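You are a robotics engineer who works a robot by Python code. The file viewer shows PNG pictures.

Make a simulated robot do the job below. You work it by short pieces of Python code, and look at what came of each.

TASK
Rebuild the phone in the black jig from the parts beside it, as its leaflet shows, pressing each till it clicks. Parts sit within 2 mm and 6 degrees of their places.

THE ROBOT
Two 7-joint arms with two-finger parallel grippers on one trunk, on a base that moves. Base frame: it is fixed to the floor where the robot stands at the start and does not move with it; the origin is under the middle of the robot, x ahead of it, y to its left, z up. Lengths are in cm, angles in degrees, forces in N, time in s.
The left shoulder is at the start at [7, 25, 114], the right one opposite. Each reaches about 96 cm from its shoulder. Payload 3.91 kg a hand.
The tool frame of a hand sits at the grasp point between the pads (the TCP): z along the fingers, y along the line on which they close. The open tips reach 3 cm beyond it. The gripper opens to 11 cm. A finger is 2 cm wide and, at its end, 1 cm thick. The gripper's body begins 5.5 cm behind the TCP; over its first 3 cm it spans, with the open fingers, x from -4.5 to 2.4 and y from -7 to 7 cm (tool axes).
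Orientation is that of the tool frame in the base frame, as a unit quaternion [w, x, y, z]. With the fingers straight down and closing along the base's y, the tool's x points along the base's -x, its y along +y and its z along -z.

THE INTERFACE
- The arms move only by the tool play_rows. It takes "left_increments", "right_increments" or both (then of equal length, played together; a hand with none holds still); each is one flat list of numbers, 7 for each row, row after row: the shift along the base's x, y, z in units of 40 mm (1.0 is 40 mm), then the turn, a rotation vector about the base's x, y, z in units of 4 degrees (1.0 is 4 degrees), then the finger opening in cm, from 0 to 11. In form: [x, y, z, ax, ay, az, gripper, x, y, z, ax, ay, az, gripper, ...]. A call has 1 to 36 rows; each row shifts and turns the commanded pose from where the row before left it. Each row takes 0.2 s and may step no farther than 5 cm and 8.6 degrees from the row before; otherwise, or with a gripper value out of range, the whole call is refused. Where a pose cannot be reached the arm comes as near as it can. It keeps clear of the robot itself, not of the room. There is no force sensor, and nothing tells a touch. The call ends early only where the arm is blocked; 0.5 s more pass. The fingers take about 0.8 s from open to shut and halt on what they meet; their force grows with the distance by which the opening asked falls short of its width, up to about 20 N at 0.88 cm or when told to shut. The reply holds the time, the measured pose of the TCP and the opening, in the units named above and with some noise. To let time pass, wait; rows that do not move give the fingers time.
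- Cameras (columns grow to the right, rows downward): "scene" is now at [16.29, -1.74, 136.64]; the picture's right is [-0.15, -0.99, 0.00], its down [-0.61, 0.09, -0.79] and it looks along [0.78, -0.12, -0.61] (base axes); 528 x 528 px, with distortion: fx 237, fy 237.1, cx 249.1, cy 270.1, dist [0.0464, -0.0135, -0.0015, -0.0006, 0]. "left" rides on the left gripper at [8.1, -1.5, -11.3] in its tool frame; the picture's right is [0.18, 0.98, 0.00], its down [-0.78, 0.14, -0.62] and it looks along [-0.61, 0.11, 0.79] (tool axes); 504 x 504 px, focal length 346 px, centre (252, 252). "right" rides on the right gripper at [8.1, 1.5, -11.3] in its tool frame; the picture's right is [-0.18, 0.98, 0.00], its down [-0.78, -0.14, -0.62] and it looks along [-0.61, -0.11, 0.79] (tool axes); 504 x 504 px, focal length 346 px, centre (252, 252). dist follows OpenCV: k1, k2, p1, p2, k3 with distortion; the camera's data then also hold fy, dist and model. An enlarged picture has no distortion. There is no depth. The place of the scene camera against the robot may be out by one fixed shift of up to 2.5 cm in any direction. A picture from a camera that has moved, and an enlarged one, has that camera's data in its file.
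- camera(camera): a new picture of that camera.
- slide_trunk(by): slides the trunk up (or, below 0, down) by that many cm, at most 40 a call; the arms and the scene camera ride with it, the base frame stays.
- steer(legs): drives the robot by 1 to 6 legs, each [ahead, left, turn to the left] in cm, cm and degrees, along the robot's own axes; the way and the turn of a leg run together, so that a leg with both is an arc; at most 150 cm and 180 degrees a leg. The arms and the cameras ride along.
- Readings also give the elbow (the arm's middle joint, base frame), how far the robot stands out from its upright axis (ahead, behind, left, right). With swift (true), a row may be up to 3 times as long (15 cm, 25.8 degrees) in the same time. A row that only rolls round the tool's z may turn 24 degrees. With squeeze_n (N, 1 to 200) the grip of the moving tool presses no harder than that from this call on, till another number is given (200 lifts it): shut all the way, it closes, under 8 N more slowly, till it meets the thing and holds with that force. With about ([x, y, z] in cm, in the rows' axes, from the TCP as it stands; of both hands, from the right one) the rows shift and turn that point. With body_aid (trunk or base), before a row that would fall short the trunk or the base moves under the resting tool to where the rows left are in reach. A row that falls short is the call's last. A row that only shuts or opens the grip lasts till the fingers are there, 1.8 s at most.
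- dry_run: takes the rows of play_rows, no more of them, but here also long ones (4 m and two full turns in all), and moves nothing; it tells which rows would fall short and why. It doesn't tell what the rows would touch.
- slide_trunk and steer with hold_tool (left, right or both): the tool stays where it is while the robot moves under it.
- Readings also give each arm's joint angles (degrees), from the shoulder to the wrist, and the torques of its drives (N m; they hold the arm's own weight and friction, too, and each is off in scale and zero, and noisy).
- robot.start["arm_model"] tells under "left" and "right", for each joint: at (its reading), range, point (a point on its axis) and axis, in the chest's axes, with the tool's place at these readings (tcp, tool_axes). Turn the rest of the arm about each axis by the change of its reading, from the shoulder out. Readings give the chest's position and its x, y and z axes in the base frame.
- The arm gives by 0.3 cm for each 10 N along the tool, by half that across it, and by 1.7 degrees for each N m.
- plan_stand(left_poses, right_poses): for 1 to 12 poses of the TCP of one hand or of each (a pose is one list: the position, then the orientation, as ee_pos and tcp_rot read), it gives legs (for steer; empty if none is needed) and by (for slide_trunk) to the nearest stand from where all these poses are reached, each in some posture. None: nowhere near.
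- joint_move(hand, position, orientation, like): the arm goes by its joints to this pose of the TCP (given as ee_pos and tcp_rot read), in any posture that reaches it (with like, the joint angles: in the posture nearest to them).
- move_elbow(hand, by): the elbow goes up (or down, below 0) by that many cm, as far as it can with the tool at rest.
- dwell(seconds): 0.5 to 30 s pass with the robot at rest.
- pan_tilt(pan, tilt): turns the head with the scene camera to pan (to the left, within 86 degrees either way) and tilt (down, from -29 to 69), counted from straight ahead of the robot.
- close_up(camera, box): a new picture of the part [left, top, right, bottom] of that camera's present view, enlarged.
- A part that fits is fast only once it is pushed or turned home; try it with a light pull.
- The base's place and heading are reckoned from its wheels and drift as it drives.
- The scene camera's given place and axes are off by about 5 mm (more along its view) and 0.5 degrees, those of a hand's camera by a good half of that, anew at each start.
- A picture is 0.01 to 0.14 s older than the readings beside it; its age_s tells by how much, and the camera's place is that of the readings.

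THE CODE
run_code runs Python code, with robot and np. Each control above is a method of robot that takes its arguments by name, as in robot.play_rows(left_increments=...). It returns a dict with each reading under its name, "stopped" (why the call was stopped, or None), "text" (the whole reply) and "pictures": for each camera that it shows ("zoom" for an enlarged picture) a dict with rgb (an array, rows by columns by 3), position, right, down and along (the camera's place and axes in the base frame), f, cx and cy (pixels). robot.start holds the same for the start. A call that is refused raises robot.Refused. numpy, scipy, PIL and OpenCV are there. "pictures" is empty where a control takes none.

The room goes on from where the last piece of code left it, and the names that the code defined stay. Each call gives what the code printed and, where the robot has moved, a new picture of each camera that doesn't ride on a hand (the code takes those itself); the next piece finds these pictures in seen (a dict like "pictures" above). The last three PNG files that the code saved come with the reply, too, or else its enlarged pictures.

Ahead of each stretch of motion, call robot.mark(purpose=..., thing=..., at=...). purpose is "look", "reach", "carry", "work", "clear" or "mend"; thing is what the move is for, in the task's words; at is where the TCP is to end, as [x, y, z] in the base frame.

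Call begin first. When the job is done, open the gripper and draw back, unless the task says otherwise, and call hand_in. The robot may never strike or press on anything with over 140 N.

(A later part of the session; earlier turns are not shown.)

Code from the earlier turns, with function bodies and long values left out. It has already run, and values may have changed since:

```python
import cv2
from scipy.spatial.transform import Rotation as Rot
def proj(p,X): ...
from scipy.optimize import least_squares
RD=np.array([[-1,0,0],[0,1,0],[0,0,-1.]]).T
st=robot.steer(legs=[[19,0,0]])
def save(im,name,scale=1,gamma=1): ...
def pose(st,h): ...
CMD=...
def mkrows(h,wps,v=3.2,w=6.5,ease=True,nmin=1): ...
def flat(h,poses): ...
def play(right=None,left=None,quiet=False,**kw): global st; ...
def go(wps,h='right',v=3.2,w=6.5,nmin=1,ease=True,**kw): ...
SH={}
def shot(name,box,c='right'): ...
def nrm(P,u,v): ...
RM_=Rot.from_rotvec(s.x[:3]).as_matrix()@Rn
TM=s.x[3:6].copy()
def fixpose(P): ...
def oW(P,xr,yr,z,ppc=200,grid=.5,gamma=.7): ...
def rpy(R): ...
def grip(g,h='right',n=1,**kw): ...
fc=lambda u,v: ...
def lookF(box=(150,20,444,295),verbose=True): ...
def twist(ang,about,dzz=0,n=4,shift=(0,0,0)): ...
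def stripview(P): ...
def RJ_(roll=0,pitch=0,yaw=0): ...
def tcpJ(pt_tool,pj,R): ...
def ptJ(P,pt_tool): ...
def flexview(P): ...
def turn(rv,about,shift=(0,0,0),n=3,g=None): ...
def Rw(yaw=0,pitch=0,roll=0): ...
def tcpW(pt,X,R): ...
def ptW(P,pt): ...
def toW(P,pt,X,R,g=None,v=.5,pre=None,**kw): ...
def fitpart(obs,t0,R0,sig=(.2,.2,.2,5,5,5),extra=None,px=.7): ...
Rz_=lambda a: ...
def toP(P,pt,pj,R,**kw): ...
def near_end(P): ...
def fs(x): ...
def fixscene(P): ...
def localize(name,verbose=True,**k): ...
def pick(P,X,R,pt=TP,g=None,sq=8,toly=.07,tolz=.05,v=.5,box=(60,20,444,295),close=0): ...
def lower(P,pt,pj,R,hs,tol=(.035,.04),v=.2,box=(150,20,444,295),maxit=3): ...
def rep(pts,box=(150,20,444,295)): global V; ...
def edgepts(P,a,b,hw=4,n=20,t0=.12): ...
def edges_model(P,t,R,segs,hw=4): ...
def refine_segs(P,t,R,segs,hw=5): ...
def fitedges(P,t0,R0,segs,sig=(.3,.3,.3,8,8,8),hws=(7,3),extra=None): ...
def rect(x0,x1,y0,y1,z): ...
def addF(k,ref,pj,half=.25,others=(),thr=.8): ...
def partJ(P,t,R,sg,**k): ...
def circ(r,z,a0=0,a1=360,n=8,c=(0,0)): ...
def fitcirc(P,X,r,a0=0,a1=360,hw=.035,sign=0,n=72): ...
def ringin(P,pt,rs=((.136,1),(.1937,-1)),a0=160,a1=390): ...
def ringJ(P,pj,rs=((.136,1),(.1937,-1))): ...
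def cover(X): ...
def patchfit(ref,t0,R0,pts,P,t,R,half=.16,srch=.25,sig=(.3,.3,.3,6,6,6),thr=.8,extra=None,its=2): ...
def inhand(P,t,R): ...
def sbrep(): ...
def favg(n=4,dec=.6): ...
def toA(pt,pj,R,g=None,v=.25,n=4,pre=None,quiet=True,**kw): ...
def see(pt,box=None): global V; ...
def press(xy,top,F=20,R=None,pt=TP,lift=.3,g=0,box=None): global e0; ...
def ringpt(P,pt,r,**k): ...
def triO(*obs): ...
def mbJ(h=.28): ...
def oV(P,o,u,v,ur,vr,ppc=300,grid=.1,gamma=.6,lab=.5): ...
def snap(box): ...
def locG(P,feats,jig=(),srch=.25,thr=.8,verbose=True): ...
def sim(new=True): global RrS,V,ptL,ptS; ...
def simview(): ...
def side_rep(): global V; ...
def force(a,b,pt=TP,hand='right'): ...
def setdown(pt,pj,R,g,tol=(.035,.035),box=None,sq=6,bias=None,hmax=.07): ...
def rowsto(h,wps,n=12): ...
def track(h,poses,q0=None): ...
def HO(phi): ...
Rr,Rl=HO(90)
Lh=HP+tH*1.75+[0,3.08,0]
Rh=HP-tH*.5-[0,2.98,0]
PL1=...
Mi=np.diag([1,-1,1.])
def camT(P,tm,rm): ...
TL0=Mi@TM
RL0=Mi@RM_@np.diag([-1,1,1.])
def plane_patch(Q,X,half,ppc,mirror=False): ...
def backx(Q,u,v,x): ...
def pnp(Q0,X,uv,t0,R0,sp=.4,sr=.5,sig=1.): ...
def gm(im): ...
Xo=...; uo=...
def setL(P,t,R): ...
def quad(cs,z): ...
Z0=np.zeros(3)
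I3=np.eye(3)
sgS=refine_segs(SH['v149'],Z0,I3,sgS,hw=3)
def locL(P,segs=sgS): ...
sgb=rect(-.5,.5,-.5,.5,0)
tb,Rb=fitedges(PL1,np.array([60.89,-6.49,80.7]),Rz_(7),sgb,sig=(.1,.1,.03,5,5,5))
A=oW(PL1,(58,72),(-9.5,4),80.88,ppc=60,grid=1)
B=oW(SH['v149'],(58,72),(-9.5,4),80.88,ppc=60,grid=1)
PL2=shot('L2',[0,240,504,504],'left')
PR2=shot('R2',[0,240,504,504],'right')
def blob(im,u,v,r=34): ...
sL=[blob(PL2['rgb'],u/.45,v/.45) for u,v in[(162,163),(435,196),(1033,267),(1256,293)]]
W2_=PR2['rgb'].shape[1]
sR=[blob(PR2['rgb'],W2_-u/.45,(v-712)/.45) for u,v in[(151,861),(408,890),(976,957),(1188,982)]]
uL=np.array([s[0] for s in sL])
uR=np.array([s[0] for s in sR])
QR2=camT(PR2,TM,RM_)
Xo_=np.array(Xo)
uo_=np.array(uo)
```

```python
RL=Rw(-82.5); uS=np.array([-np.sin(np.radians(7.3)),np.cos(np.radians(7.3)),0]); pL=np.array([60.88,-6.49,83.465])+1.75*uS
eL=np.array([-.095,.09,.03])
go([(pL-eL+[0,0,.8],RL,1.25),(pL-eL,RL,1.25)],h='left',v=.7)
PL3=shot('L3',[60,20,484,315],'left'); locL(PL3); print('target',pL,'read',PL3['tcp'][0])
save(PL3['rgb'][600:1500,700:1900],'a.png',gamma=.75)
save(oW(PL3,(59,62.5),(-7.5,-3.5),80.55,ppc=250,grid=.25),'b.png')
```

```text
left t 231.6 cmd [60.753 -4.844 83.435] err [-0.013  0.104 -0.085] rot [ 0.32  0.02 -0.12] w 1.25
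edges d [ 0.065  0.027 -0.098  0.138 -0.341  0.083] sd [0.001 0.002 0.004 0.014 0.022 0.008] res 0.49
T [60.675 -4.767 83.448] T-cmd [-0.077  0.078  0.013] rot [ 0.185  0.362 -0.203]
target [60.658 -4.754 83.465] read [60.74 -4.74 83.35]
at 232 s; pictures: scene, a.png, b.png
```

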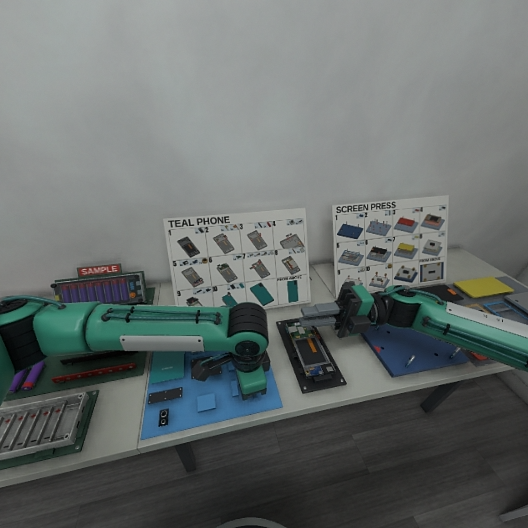

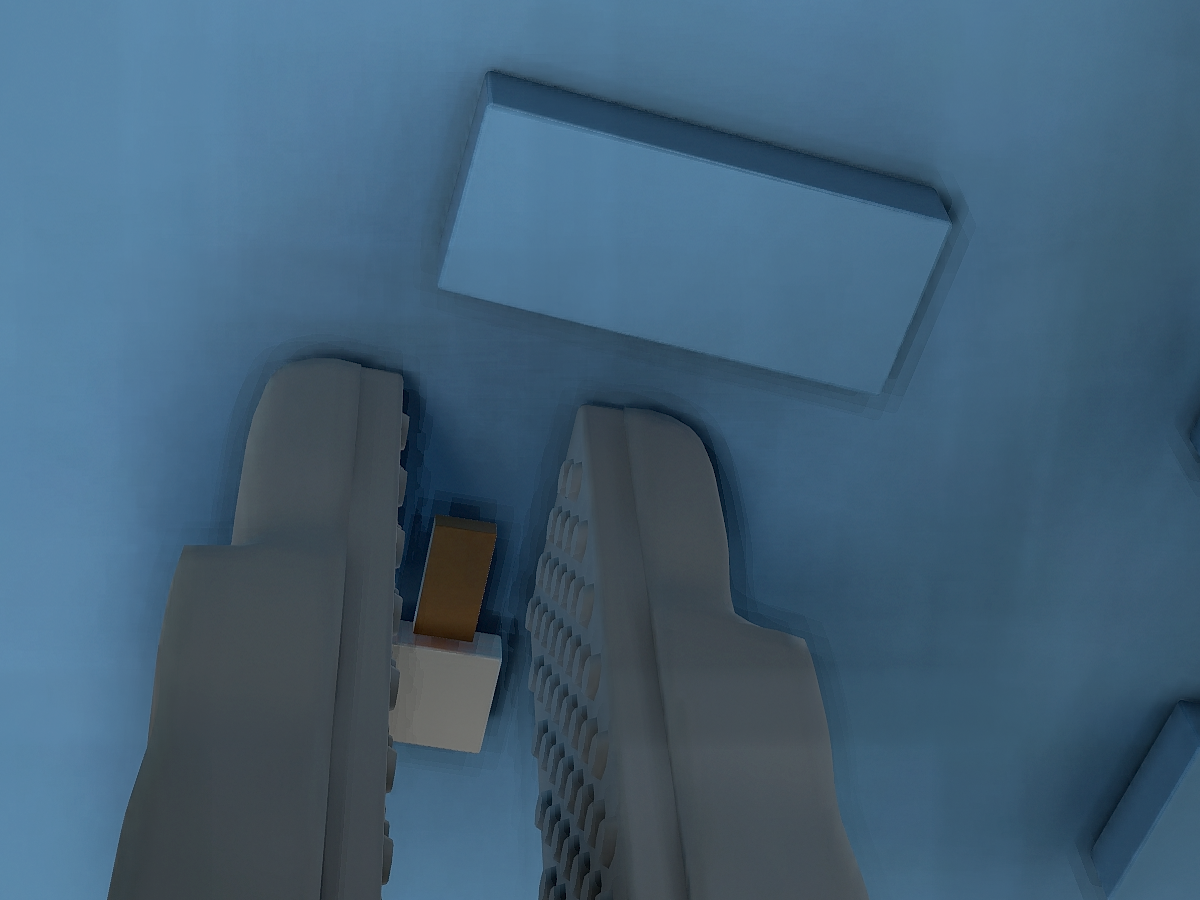

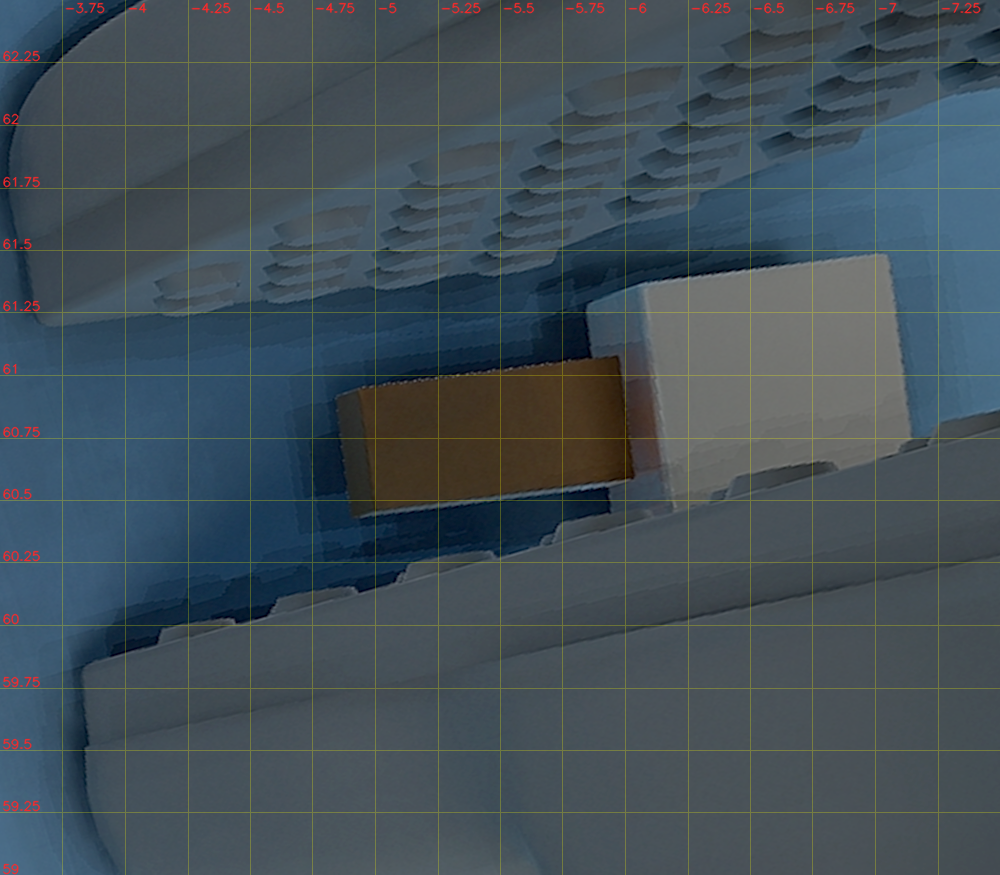

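```python
grip(0,h='left',squeeze_n=6)
PL4=shot('L4',[60,20,484,315],'left'); locL(PL4)
save(PL4['rgb'][700:1500,800:1700],'a.png',gamma=.6,scale=1.3)
save(oW(PL4,(59,62.5),(-7.5,-3.5),80.55,ppc=250,grid=.25,gamma=.55),'b.png')
```

```text
left t 232.7 cmd [60.753 -4.844 83.435] err [-0.033  0.134 -0.035] rot [-0.06 -0.25 -0.12] w 0.45
edges d [ 0.067  0.015 -0.082  0.004 -0.359  0.083] sd [0.001 0.002 0.004 0.014 0.023 0.008] res 0.47
T [60.654 -4.725 83.482] T-cmd [-0.099  0.119  0.047] rot [-0.07   0.111 -0.202]
at 233 s; pictures: scene, a.png, b.png
```

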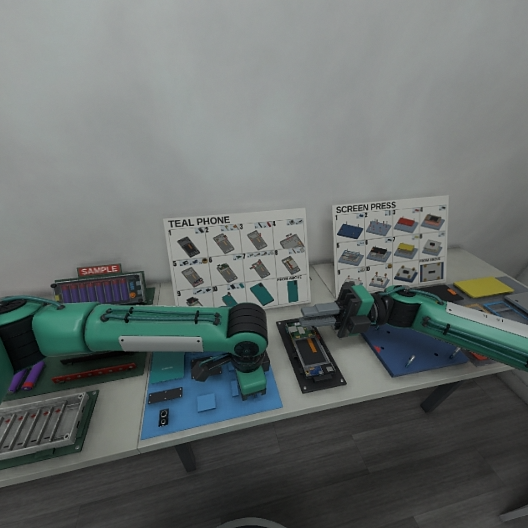

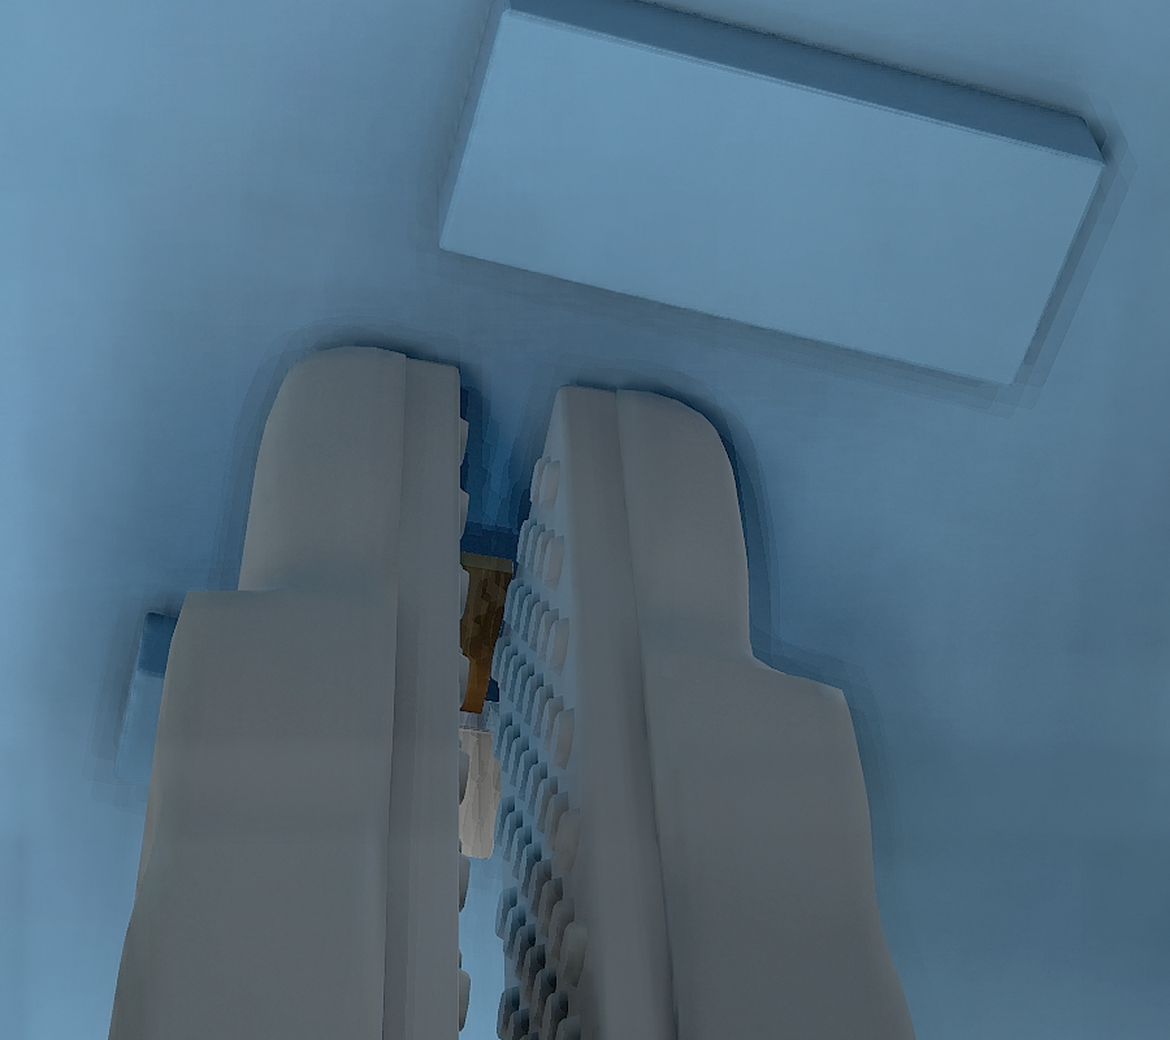

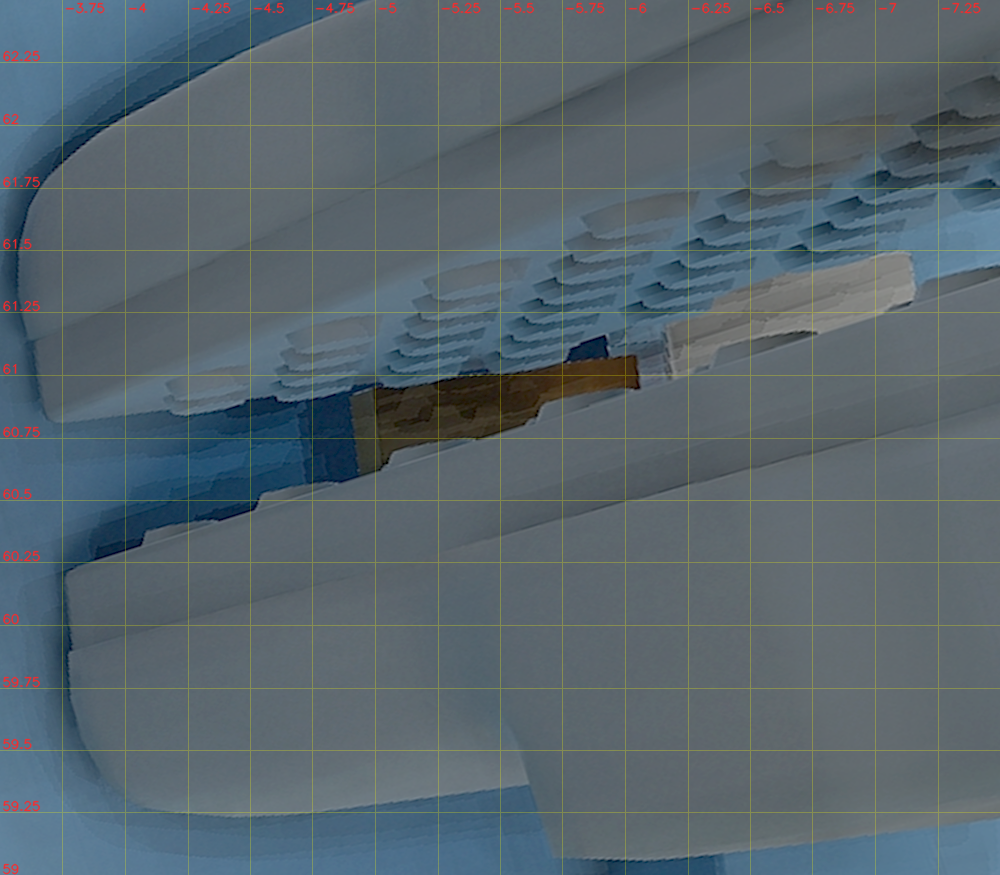

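```python
robot.mark(purpose='carry',thing='small rear camera',at=[float(x) for x in Lh])
p0=CMD['left'][0]
L=mkrows('left',[(p0+[0,0,1.5],None,0),(p0+[.5,.3,4],Rot.from_rotvec(Rot.from_matrix(Rl@RL.T).as_rotvec()*.06).as_matrix()@RL,0),(Lh,Rl,0)],v=1.6,w=6.5)
n=len(L); k=8
Rq=[tuple(CMD['right'])]*(n-k)+mkrows('right',[(Rh-[0,2.2,0],Rr,1.9)],v=1.2,nmin=k)[-k:]
print(n,len(Rq))
r=robot.dry_run(left_increments=flat('left',L),right_increments=flat('right',Rq)); print(r['text'])
if 'every row' in r['text']:
    play(left=L,right=Rq,squeeze_n=6)
    H1=shot('H1',[100,60,404,315],'right'); HL1=shot('HL1',[100,60,404,315],'left')
    save(H1['rgb'],'a.png',gamma=.7,scale=.8); save(HL1['rgb'],'b.png',gamma=.7,scale=.8)
```

```text
23 23
every row is in reach
right t 238.5 cmd [ 65.5  -13.18  98.  ] err [-0.21  0.04 -0.03] rot [-0.08  0.08  0.08] w 1.93
left t 238.5 cmd [67.75 -4.92 98.  ] err [-0.22  0.09 -0.06] rot [0.   0.16 0.32] w 0.45
at 239 s; pictures: scene, a.png, b.png
```

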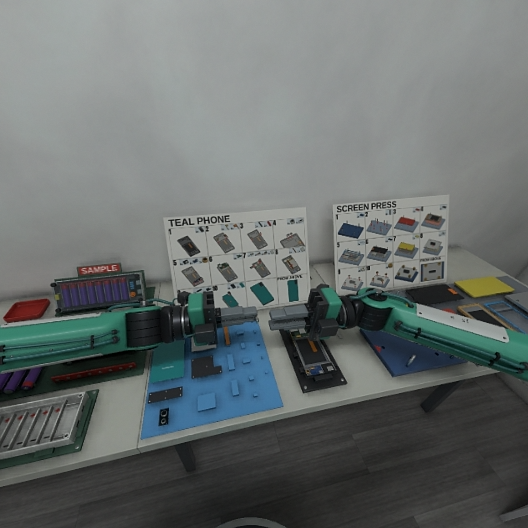

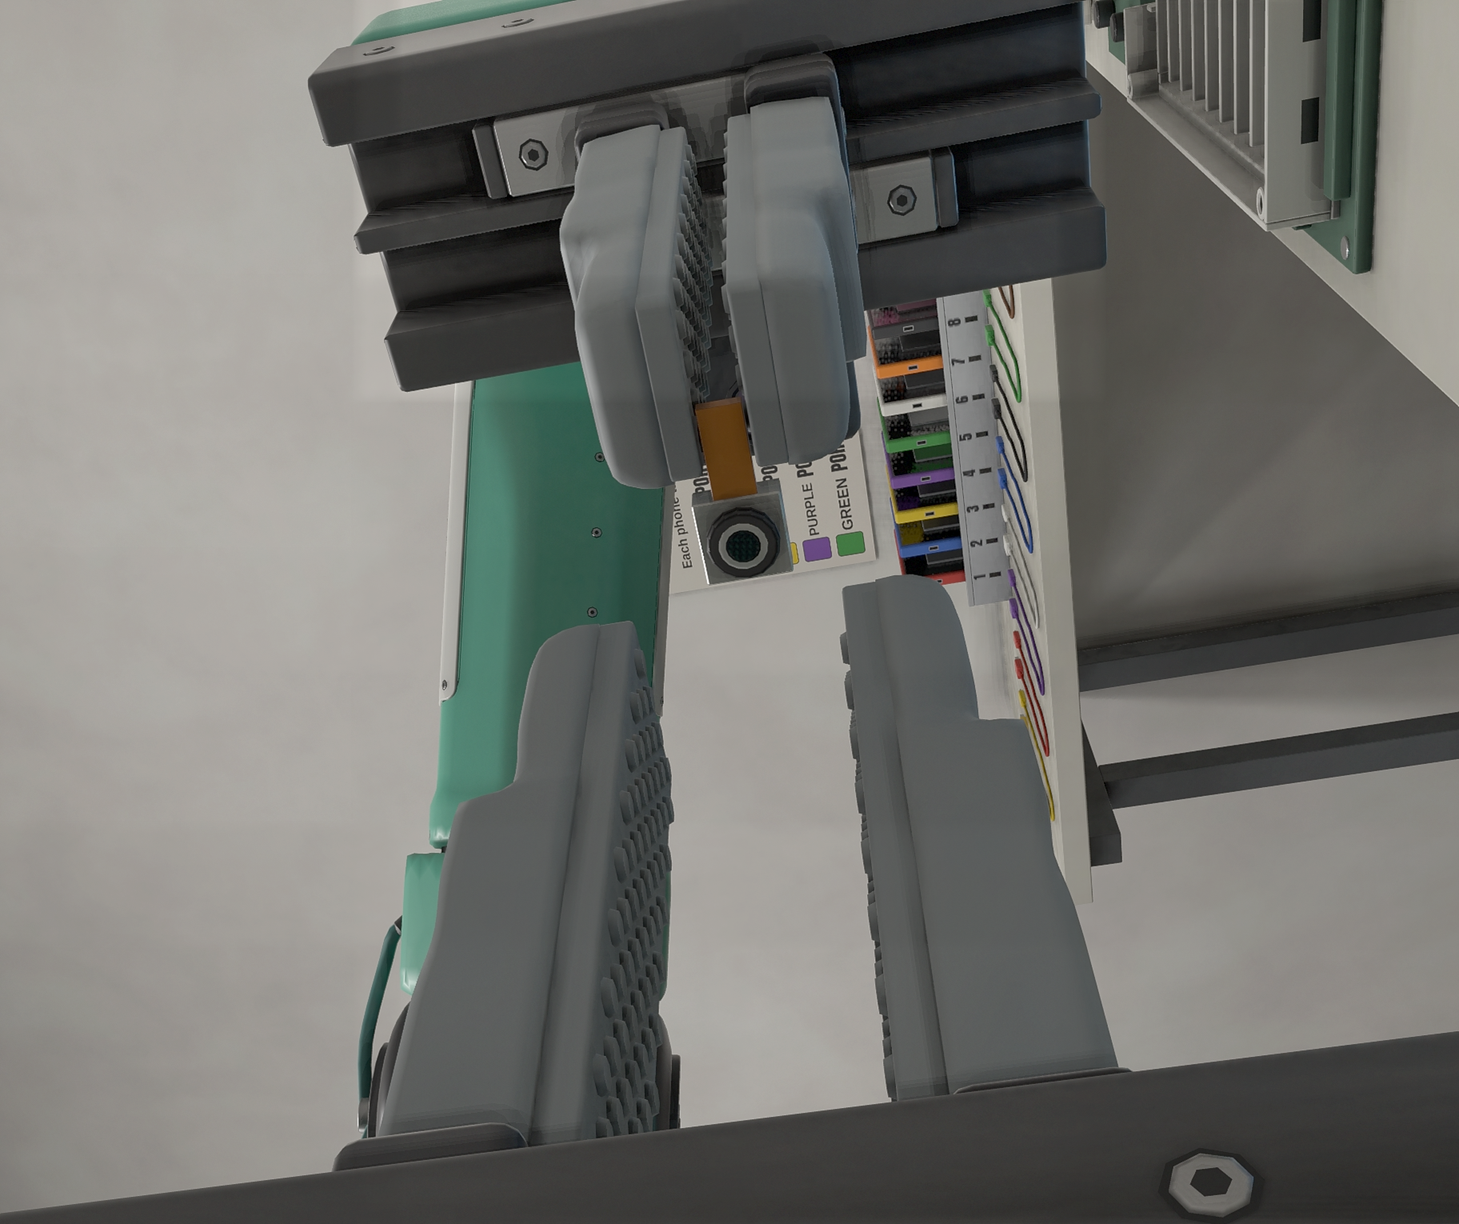

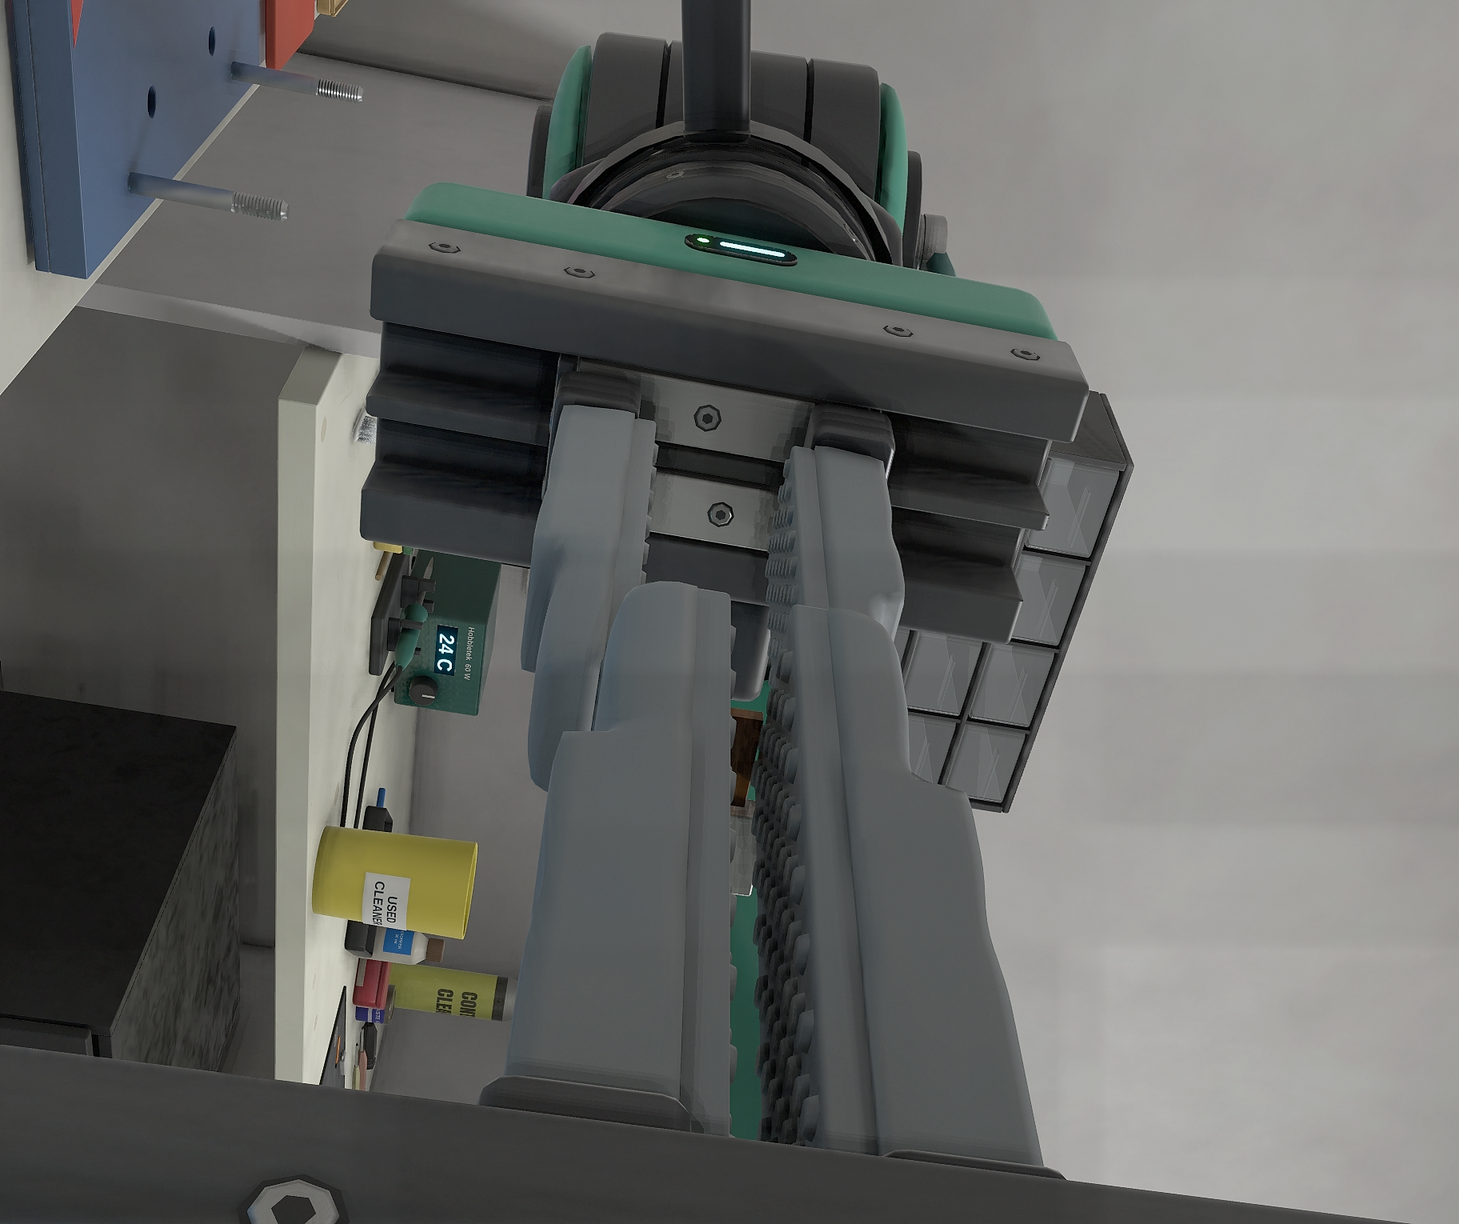

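```python
z=robot.close_up(camera='scene',box=[240,294,288,342])['pictures']['zoom']; SZ1=z
save(z['rgb'],'a.png',scale=2,gamma=.7)
tR,RR=H1['tcp']; tL_,RLh=HL1['tcp']
print('left tcp in right frame (readings)',RR.T@(tL_-tR),Rot.from_matrix(RR.T@RLh@np.diag([1,-1,-1.])).as_rotvec(degrees=True))
QH=camT(H1,TM,RM_)
zf=(RR.T@(tL_-tR))[2]-2.98
save(oV(QH,[0,0,zf],[0,1,0],[1,0,0],(-1.6,1.6),(-.6,3.4),ppc=280,grid=.25,gamma=.7,lab=.25),'b.png'); print(zf)
```

```text
left tcp in right frame (readings) [2.252 0.015 8.307] [ 0.081 -0.243  0.081]
5.326857460788684
at 239 s; pictures: a.png, b.png
```

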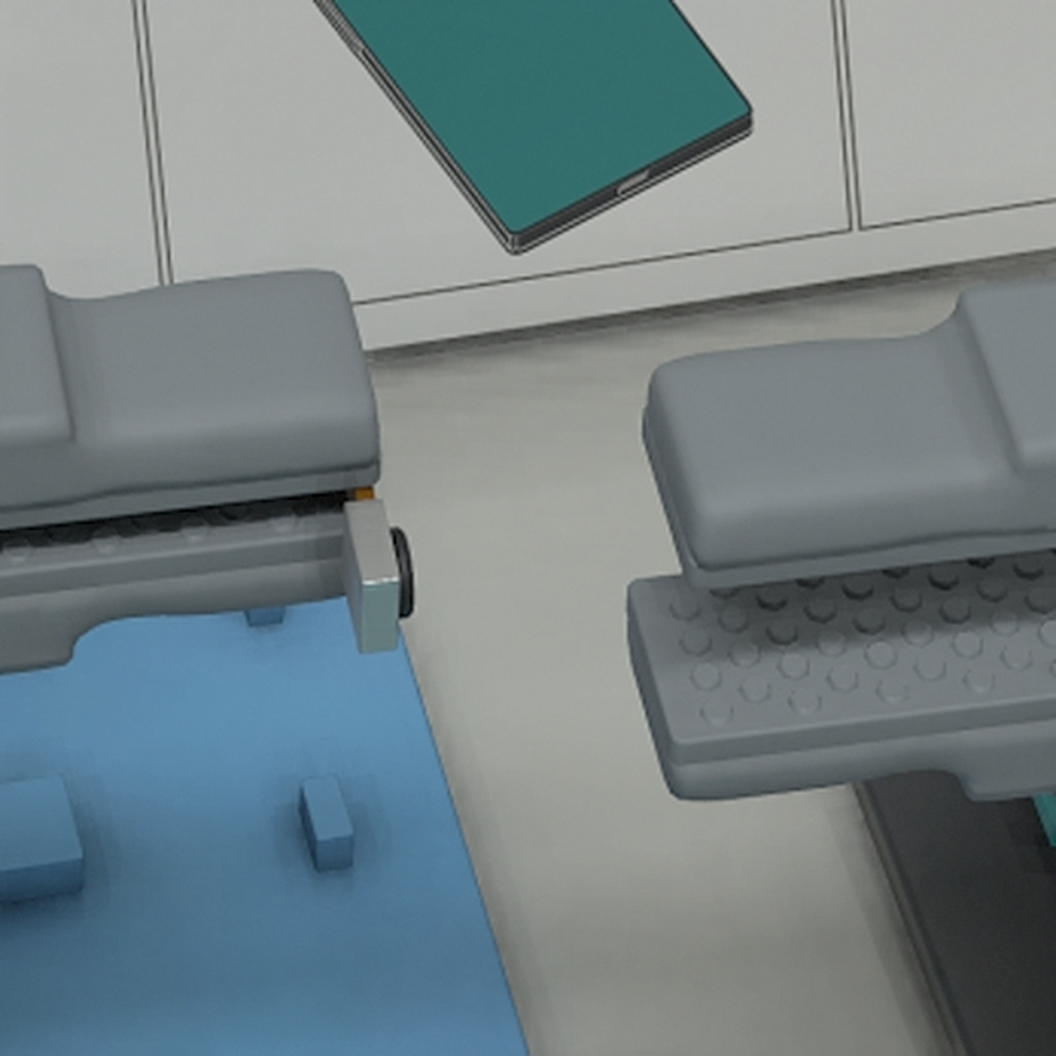

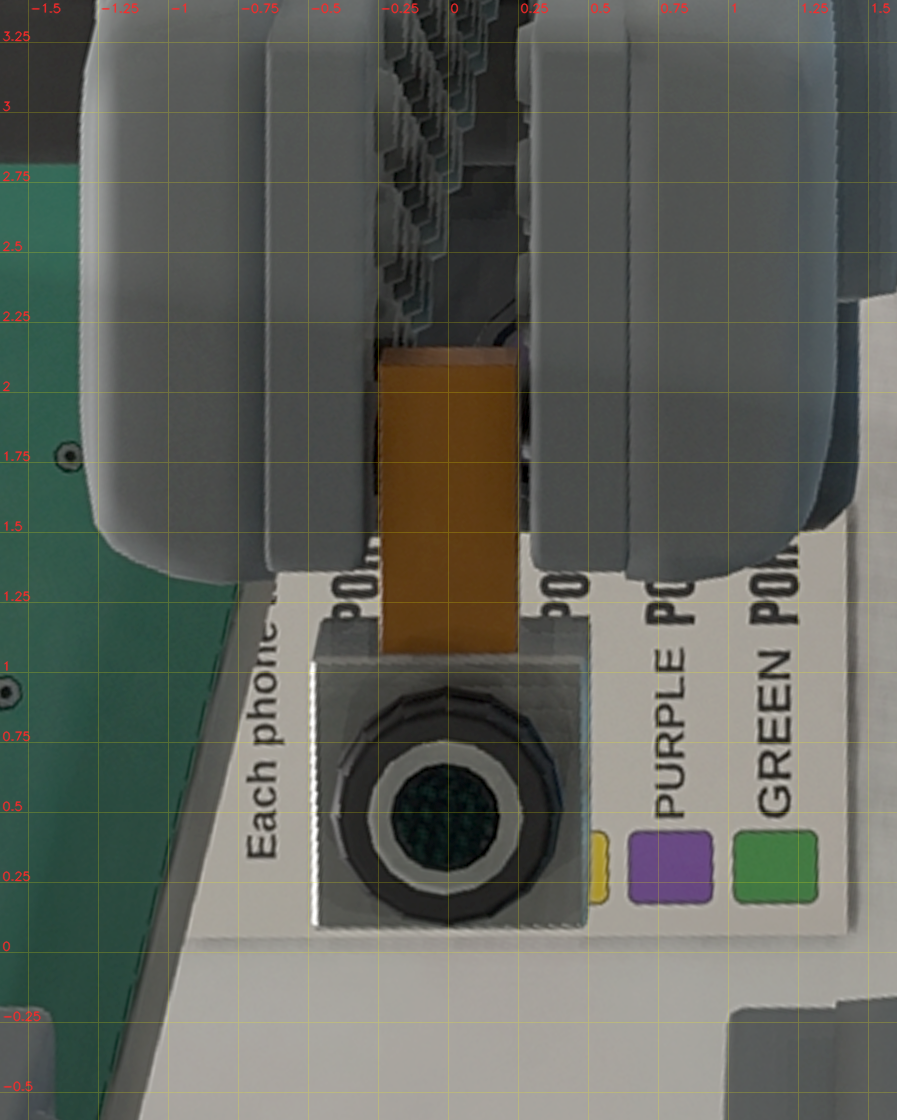

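```python
S=dict(SZ1); S2=fixscene(S); S=S2 if S2 is not None else S
def ray(P,u,v): d=np.c_[P['right'],P['down'],P['along']]@np.r_[nrm(P,u,v),1]; return np.array(P['position'],float),d/np.linalg.norm(d)
def atz(P,u,v,z): c,d=ray(P,u,v); return c+d*(z-c[2])/d[2]
for nme,(u,v),z in [('body near lens',(397,579),98.47),('body near back',(362,583),98.47),('body far lens',(382,500),98.47),('body far back',(344,503),98.47),('body low lens',(397,648),97.47),('Ltip pad',(380,465),98.62),('Ltip pad2',(378,482),98.28),('R up pad',(688,586),98.99),('R up pad2',(683,569),99.3),('R low near',(667,742),96.95),('R low far',(630,581),96.95)]:
    print(nme,RR.T@(atz(S,u/2,v/2,z)-tR))
# relative pose of the hands from the right gripper's screws in the left camera
XS=np.array([[2.24,4.665,-6.245],[2.24,2.575,-6.245],[2.24,-2.575,-6.245],[2.24,-4.665,-6.245]])
def blob2(im,u,v,r=9):
    u=int(round(u));v=int(round(v)); g=im[v-r:v+r+1,u-r:u+r+1].astype(float).mean(2); w=np.clip(np.percentile(g,60)-g,0,None)*(np.hypot(*np.mgrid[-r:r+1,-r:r+1]/np.array([.5,1])[:,None,None])<r); yy,xx=np.mgrid[-r:r+1,-r:r+1]; return np.array([u+.5+(w*xx).sum()/w.sum(),v+.5+(w*yy).sum()/w.sum()])
HLw=dict(HL1); setL(HLw,RR.T@(tL_-tR),RR.T@RLh)
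print('screws pred',proj(HLw,XS)*.8,'seen',[(444,246),(580,271),(898,330),(1025,352)])
XLs=RR.T@(tL_-tR)+XS@(RR.T@RLh).T; print('left screws pred',proj(QH,XLs)*.8,'seen',[(378,50),(517,21)])
save(SZ1['rgb'][200:400,130:400],'a.png',scale=5,gamma=.7)
```

```text
body near lens [-0.095 -0.508  5.436]
body near back [-0.095 -0.508  5.76 ]
body far lens [ 0.853 -0.509  5.399]
body far back [ 0.869 -0.509  5.754]
body low lens [-0.063  0.492  5.398]
Ltip pad [ 1.145 -0.659  5.368]
Ltip pad2 [ 1.24  -0.319  5.359]
R up pad [-0.998 -1.023  2.963]
R up pad2 [-1.057 -1.333  3.043]
R low near [-1.085  1.017  3.046]
R low far [0.834 1.015 2.962]
screws pred [[ 434.748  255.393]
 [ 572.429  280.713]
 [ 901.203  341.176]
 [1030.539  364.962]] seen [(444, 246), (580, 271), (898, 330), (1025, 352)]
left screws pred [[ 375.958   62.449]
 [ 517.27    34.233]
 [ 877.502  -37.696]
 [1028.791  -67.905]] seen [(378, 50), (517, 21)]
at 239 s; pictures: a.png
```

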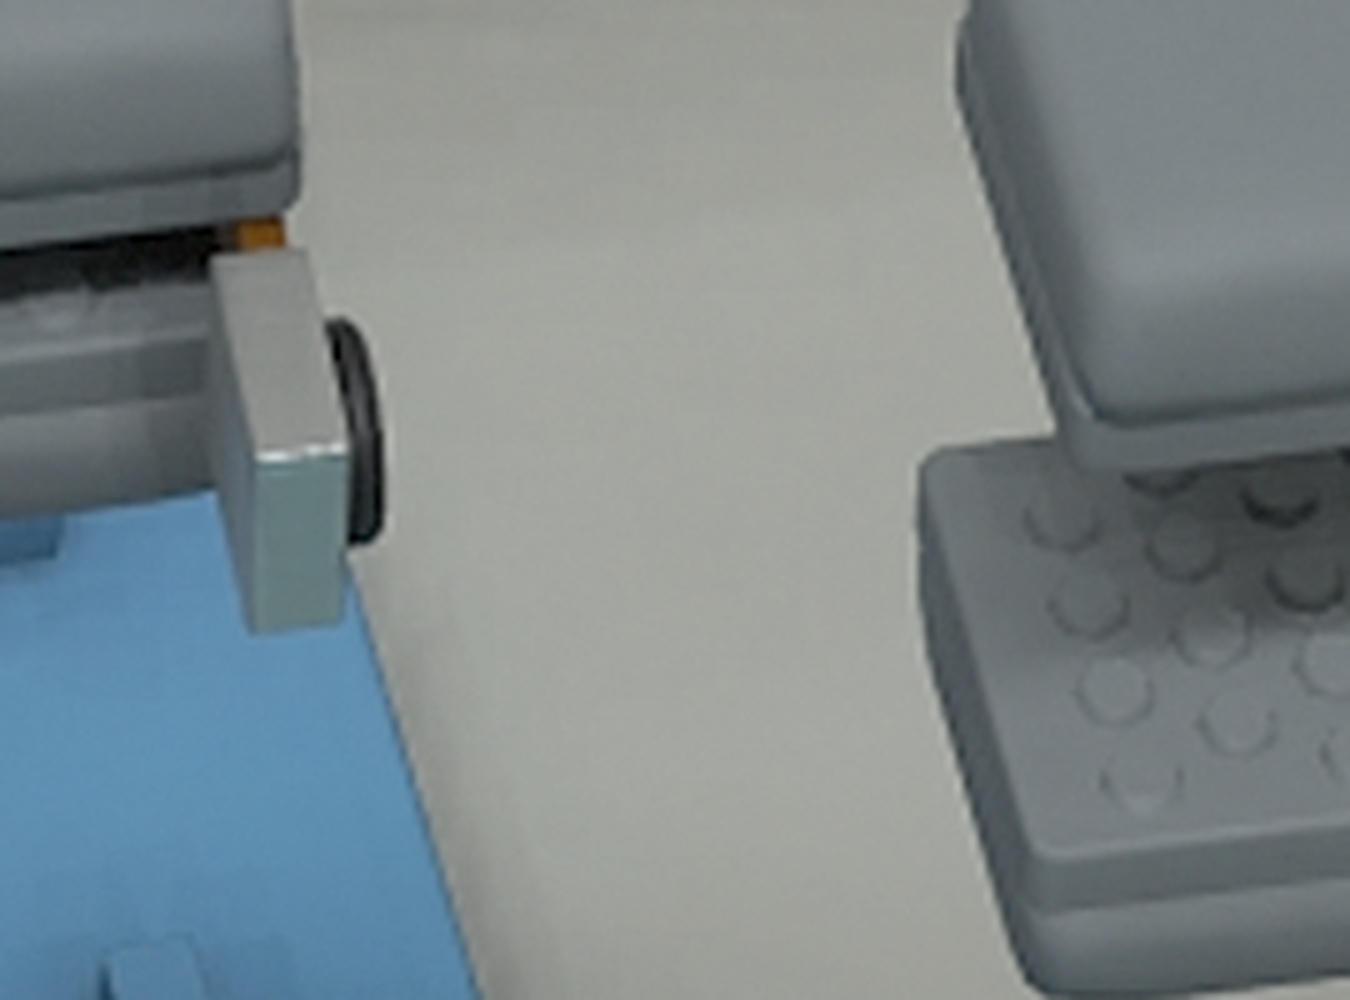

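```python
p0=CMD['right'][0]; d=RR@np.array([.02,-.01,5.41-2.99])
robot.mark(purpose='reach',thing='small rear camera (from the left hand)',at=[float(x) for x in p0+d])
go([(p0+d*.7,None,1.55),(p0+d,None,1.55)],v=.7)
def hov():
    global H2,S
    H2=shot('H2',[180,130,324,274],'right'); S=fixscene(dict(robot.close_up(camera='scene',box=[240,294,282,336])['pictures']['zoom']))
    save(S['rgb'][100:450,60:450],'a.png',scale=3.5,gamma=.7)
    save(oV(camT(H2,TM,RM_),[0,0,3.0],[0,1,0],[1,0,0],(-1.6,1.6),(-.4,2.4),ppc=350,grid=.25,gamma=.6,lab=.25),'b.png')
    tR,RR=H2['tcp']; print('left tcp in right frame',RR.T@(pose(st,'left')[0]-tR))
hov()
```

```text
right t 240.2 cmd [ 65.517 -10.76   98.007] err [-0.137  0.04  -0.007] rot [0.   0.16 0.16] w 1.65
left tcp in right frame [2.167 0.184 5.974]
at 240 s; pictures: scene, a.png, b.png
```

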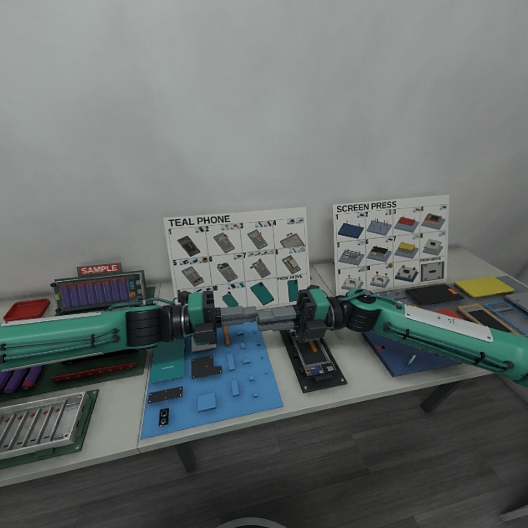

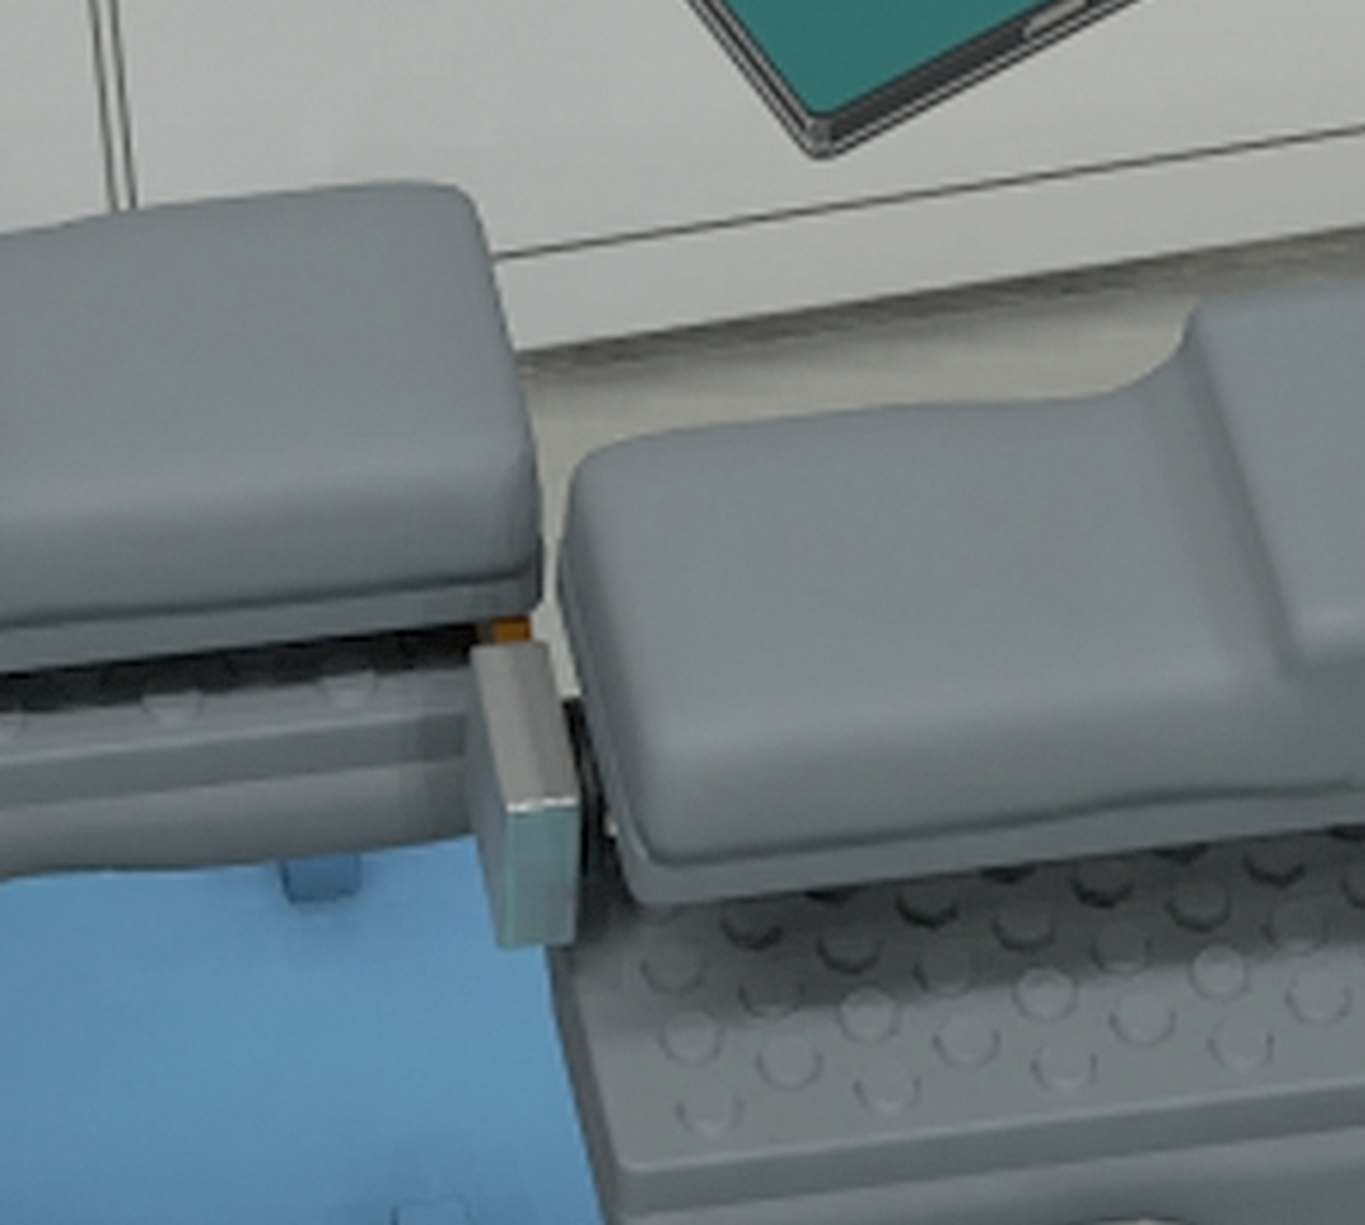

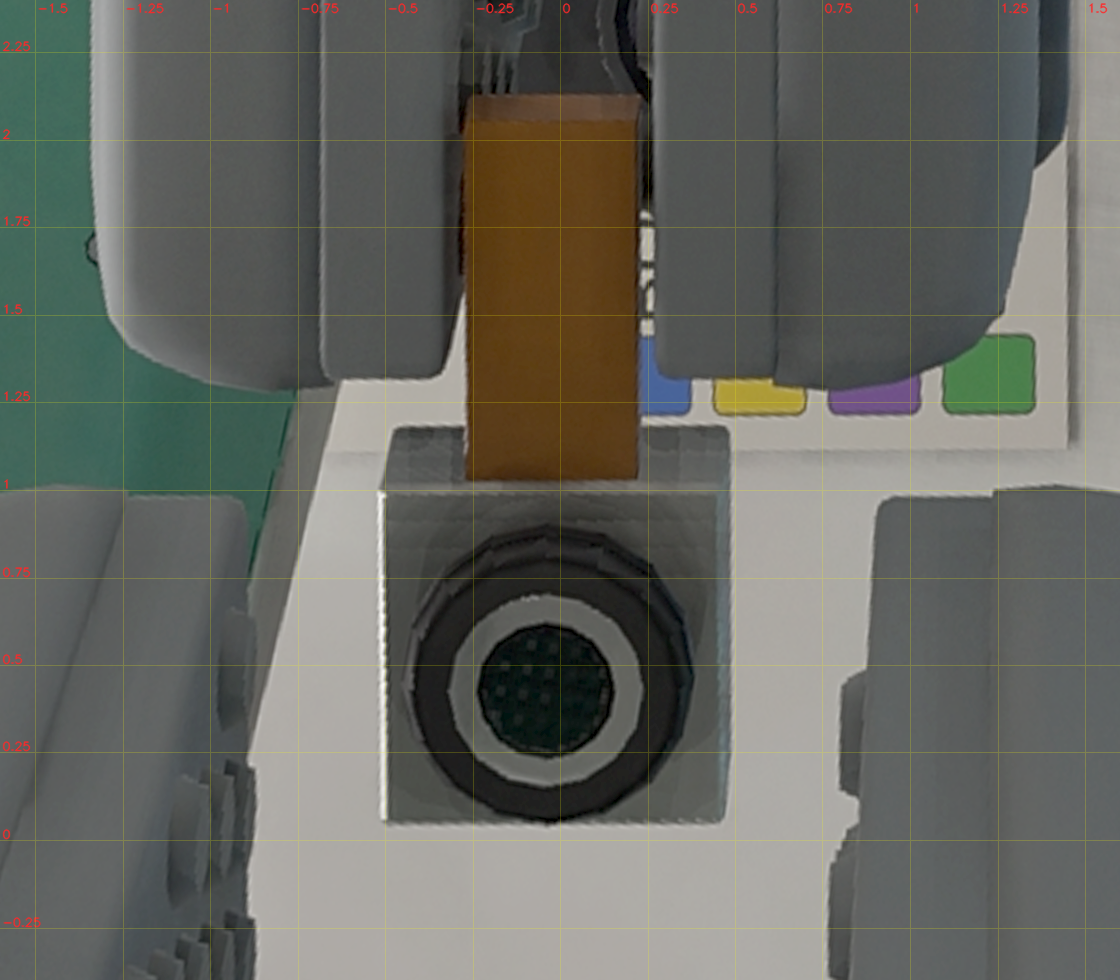

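```python
tR,RR=H2['tcp']
def sidept(u,v,ytool,off=(60,100),sc=3.5):
    return RR.T@(atz(S,u/sc+off[0],v/sc+off[1],tR[2]-ytool)-tR)
for nme,(u,v),y in [('near lens',(577,803),-.52),('far lens',(543,643),-.52),('near back',(508,808),-.52),('far back',(470,648),-.52),('low lens',(573,943),.48),('up pad near',(637,895),-.88),('up pad mid',(592,725),-.88),('low near',(620,1160),.88),('low mid',(560,950),.88),('left tip',(540,600),-.32)]:
    print(nme,sidept(u,v,y))
cv=S['rgb'][270:420,180:290]; save(cv,'a.png',scale=9,gamma=.5)
```

```text
near lens [-0.19  -0.519  3.071]
far lens [ 0.774 -0.522  3.049]
near back [-0.172 -0.52   3.387]
far back [ 0.794 -0.522  3.389]
low lens [-0.164  0.48   3.052]
up pad near [-1.055 -0.877  2.973]
up pad mid [-0.053 -0.88   2.987]
low near [-1.108  0.883  2.999]
low mid [0.133 0.88  3.045]
left tip [ 1.209 -0.323  2.976]
at 240 s; pictures: a.png
```

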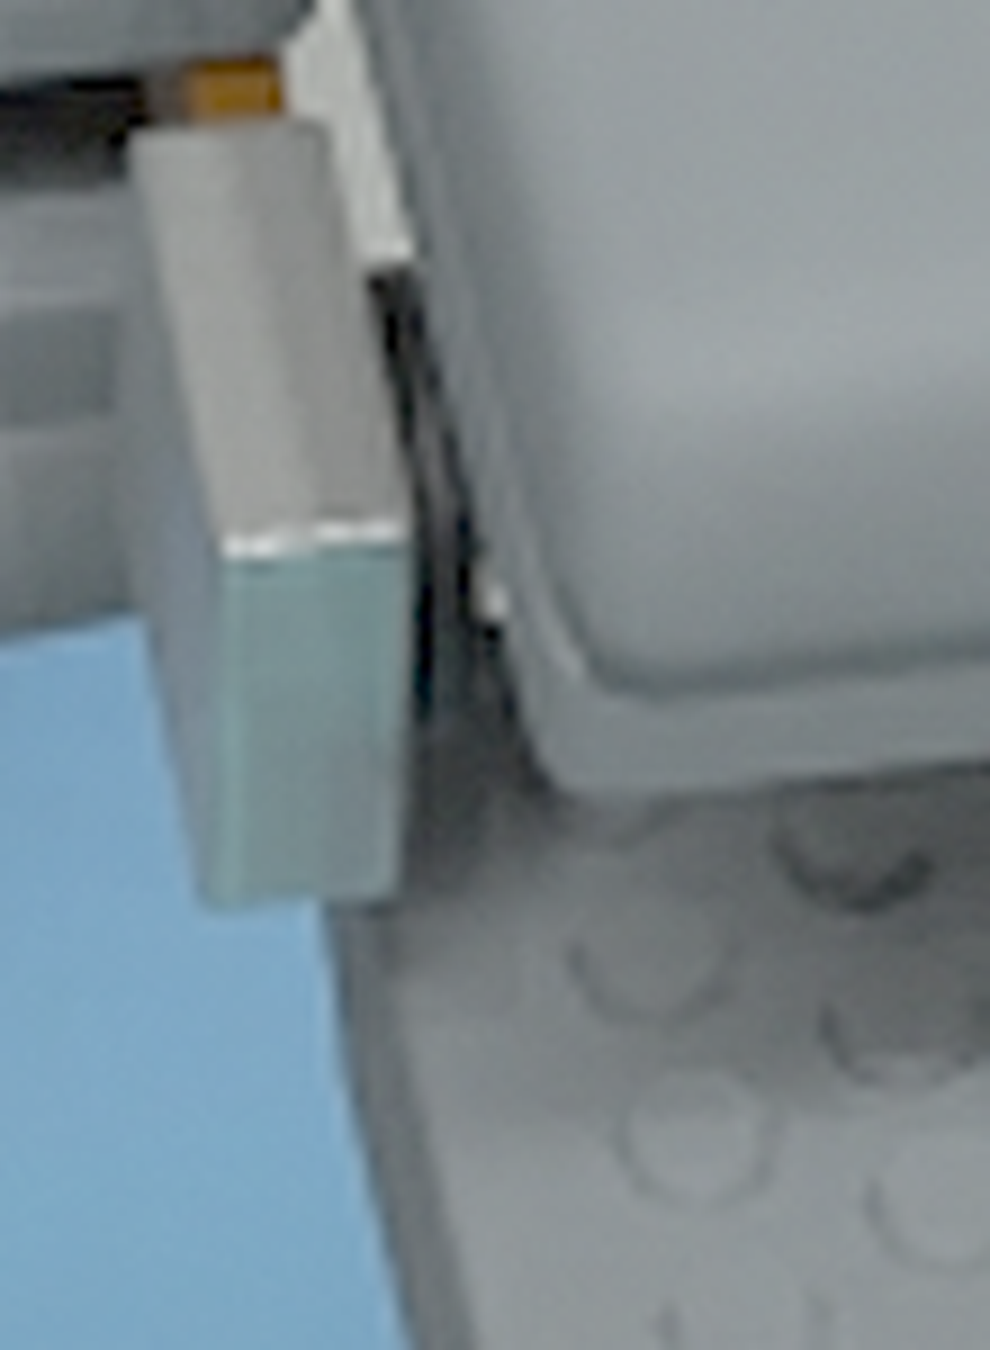

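```python
go([(CMD['right'][0]+RR@np.array([-.02,-.02,.10]),None,None)])
hov()
```

```text
right t 241.1 cmd [ 65.496 -10.66   98.027] err [-0.036  0.11   0.063] rot [-0.    0.24  0.08] w 1.65
left tcp in right frame [2.079 0.271 5.797]
at 241 s; pictures: scene, a.png, b.png
```

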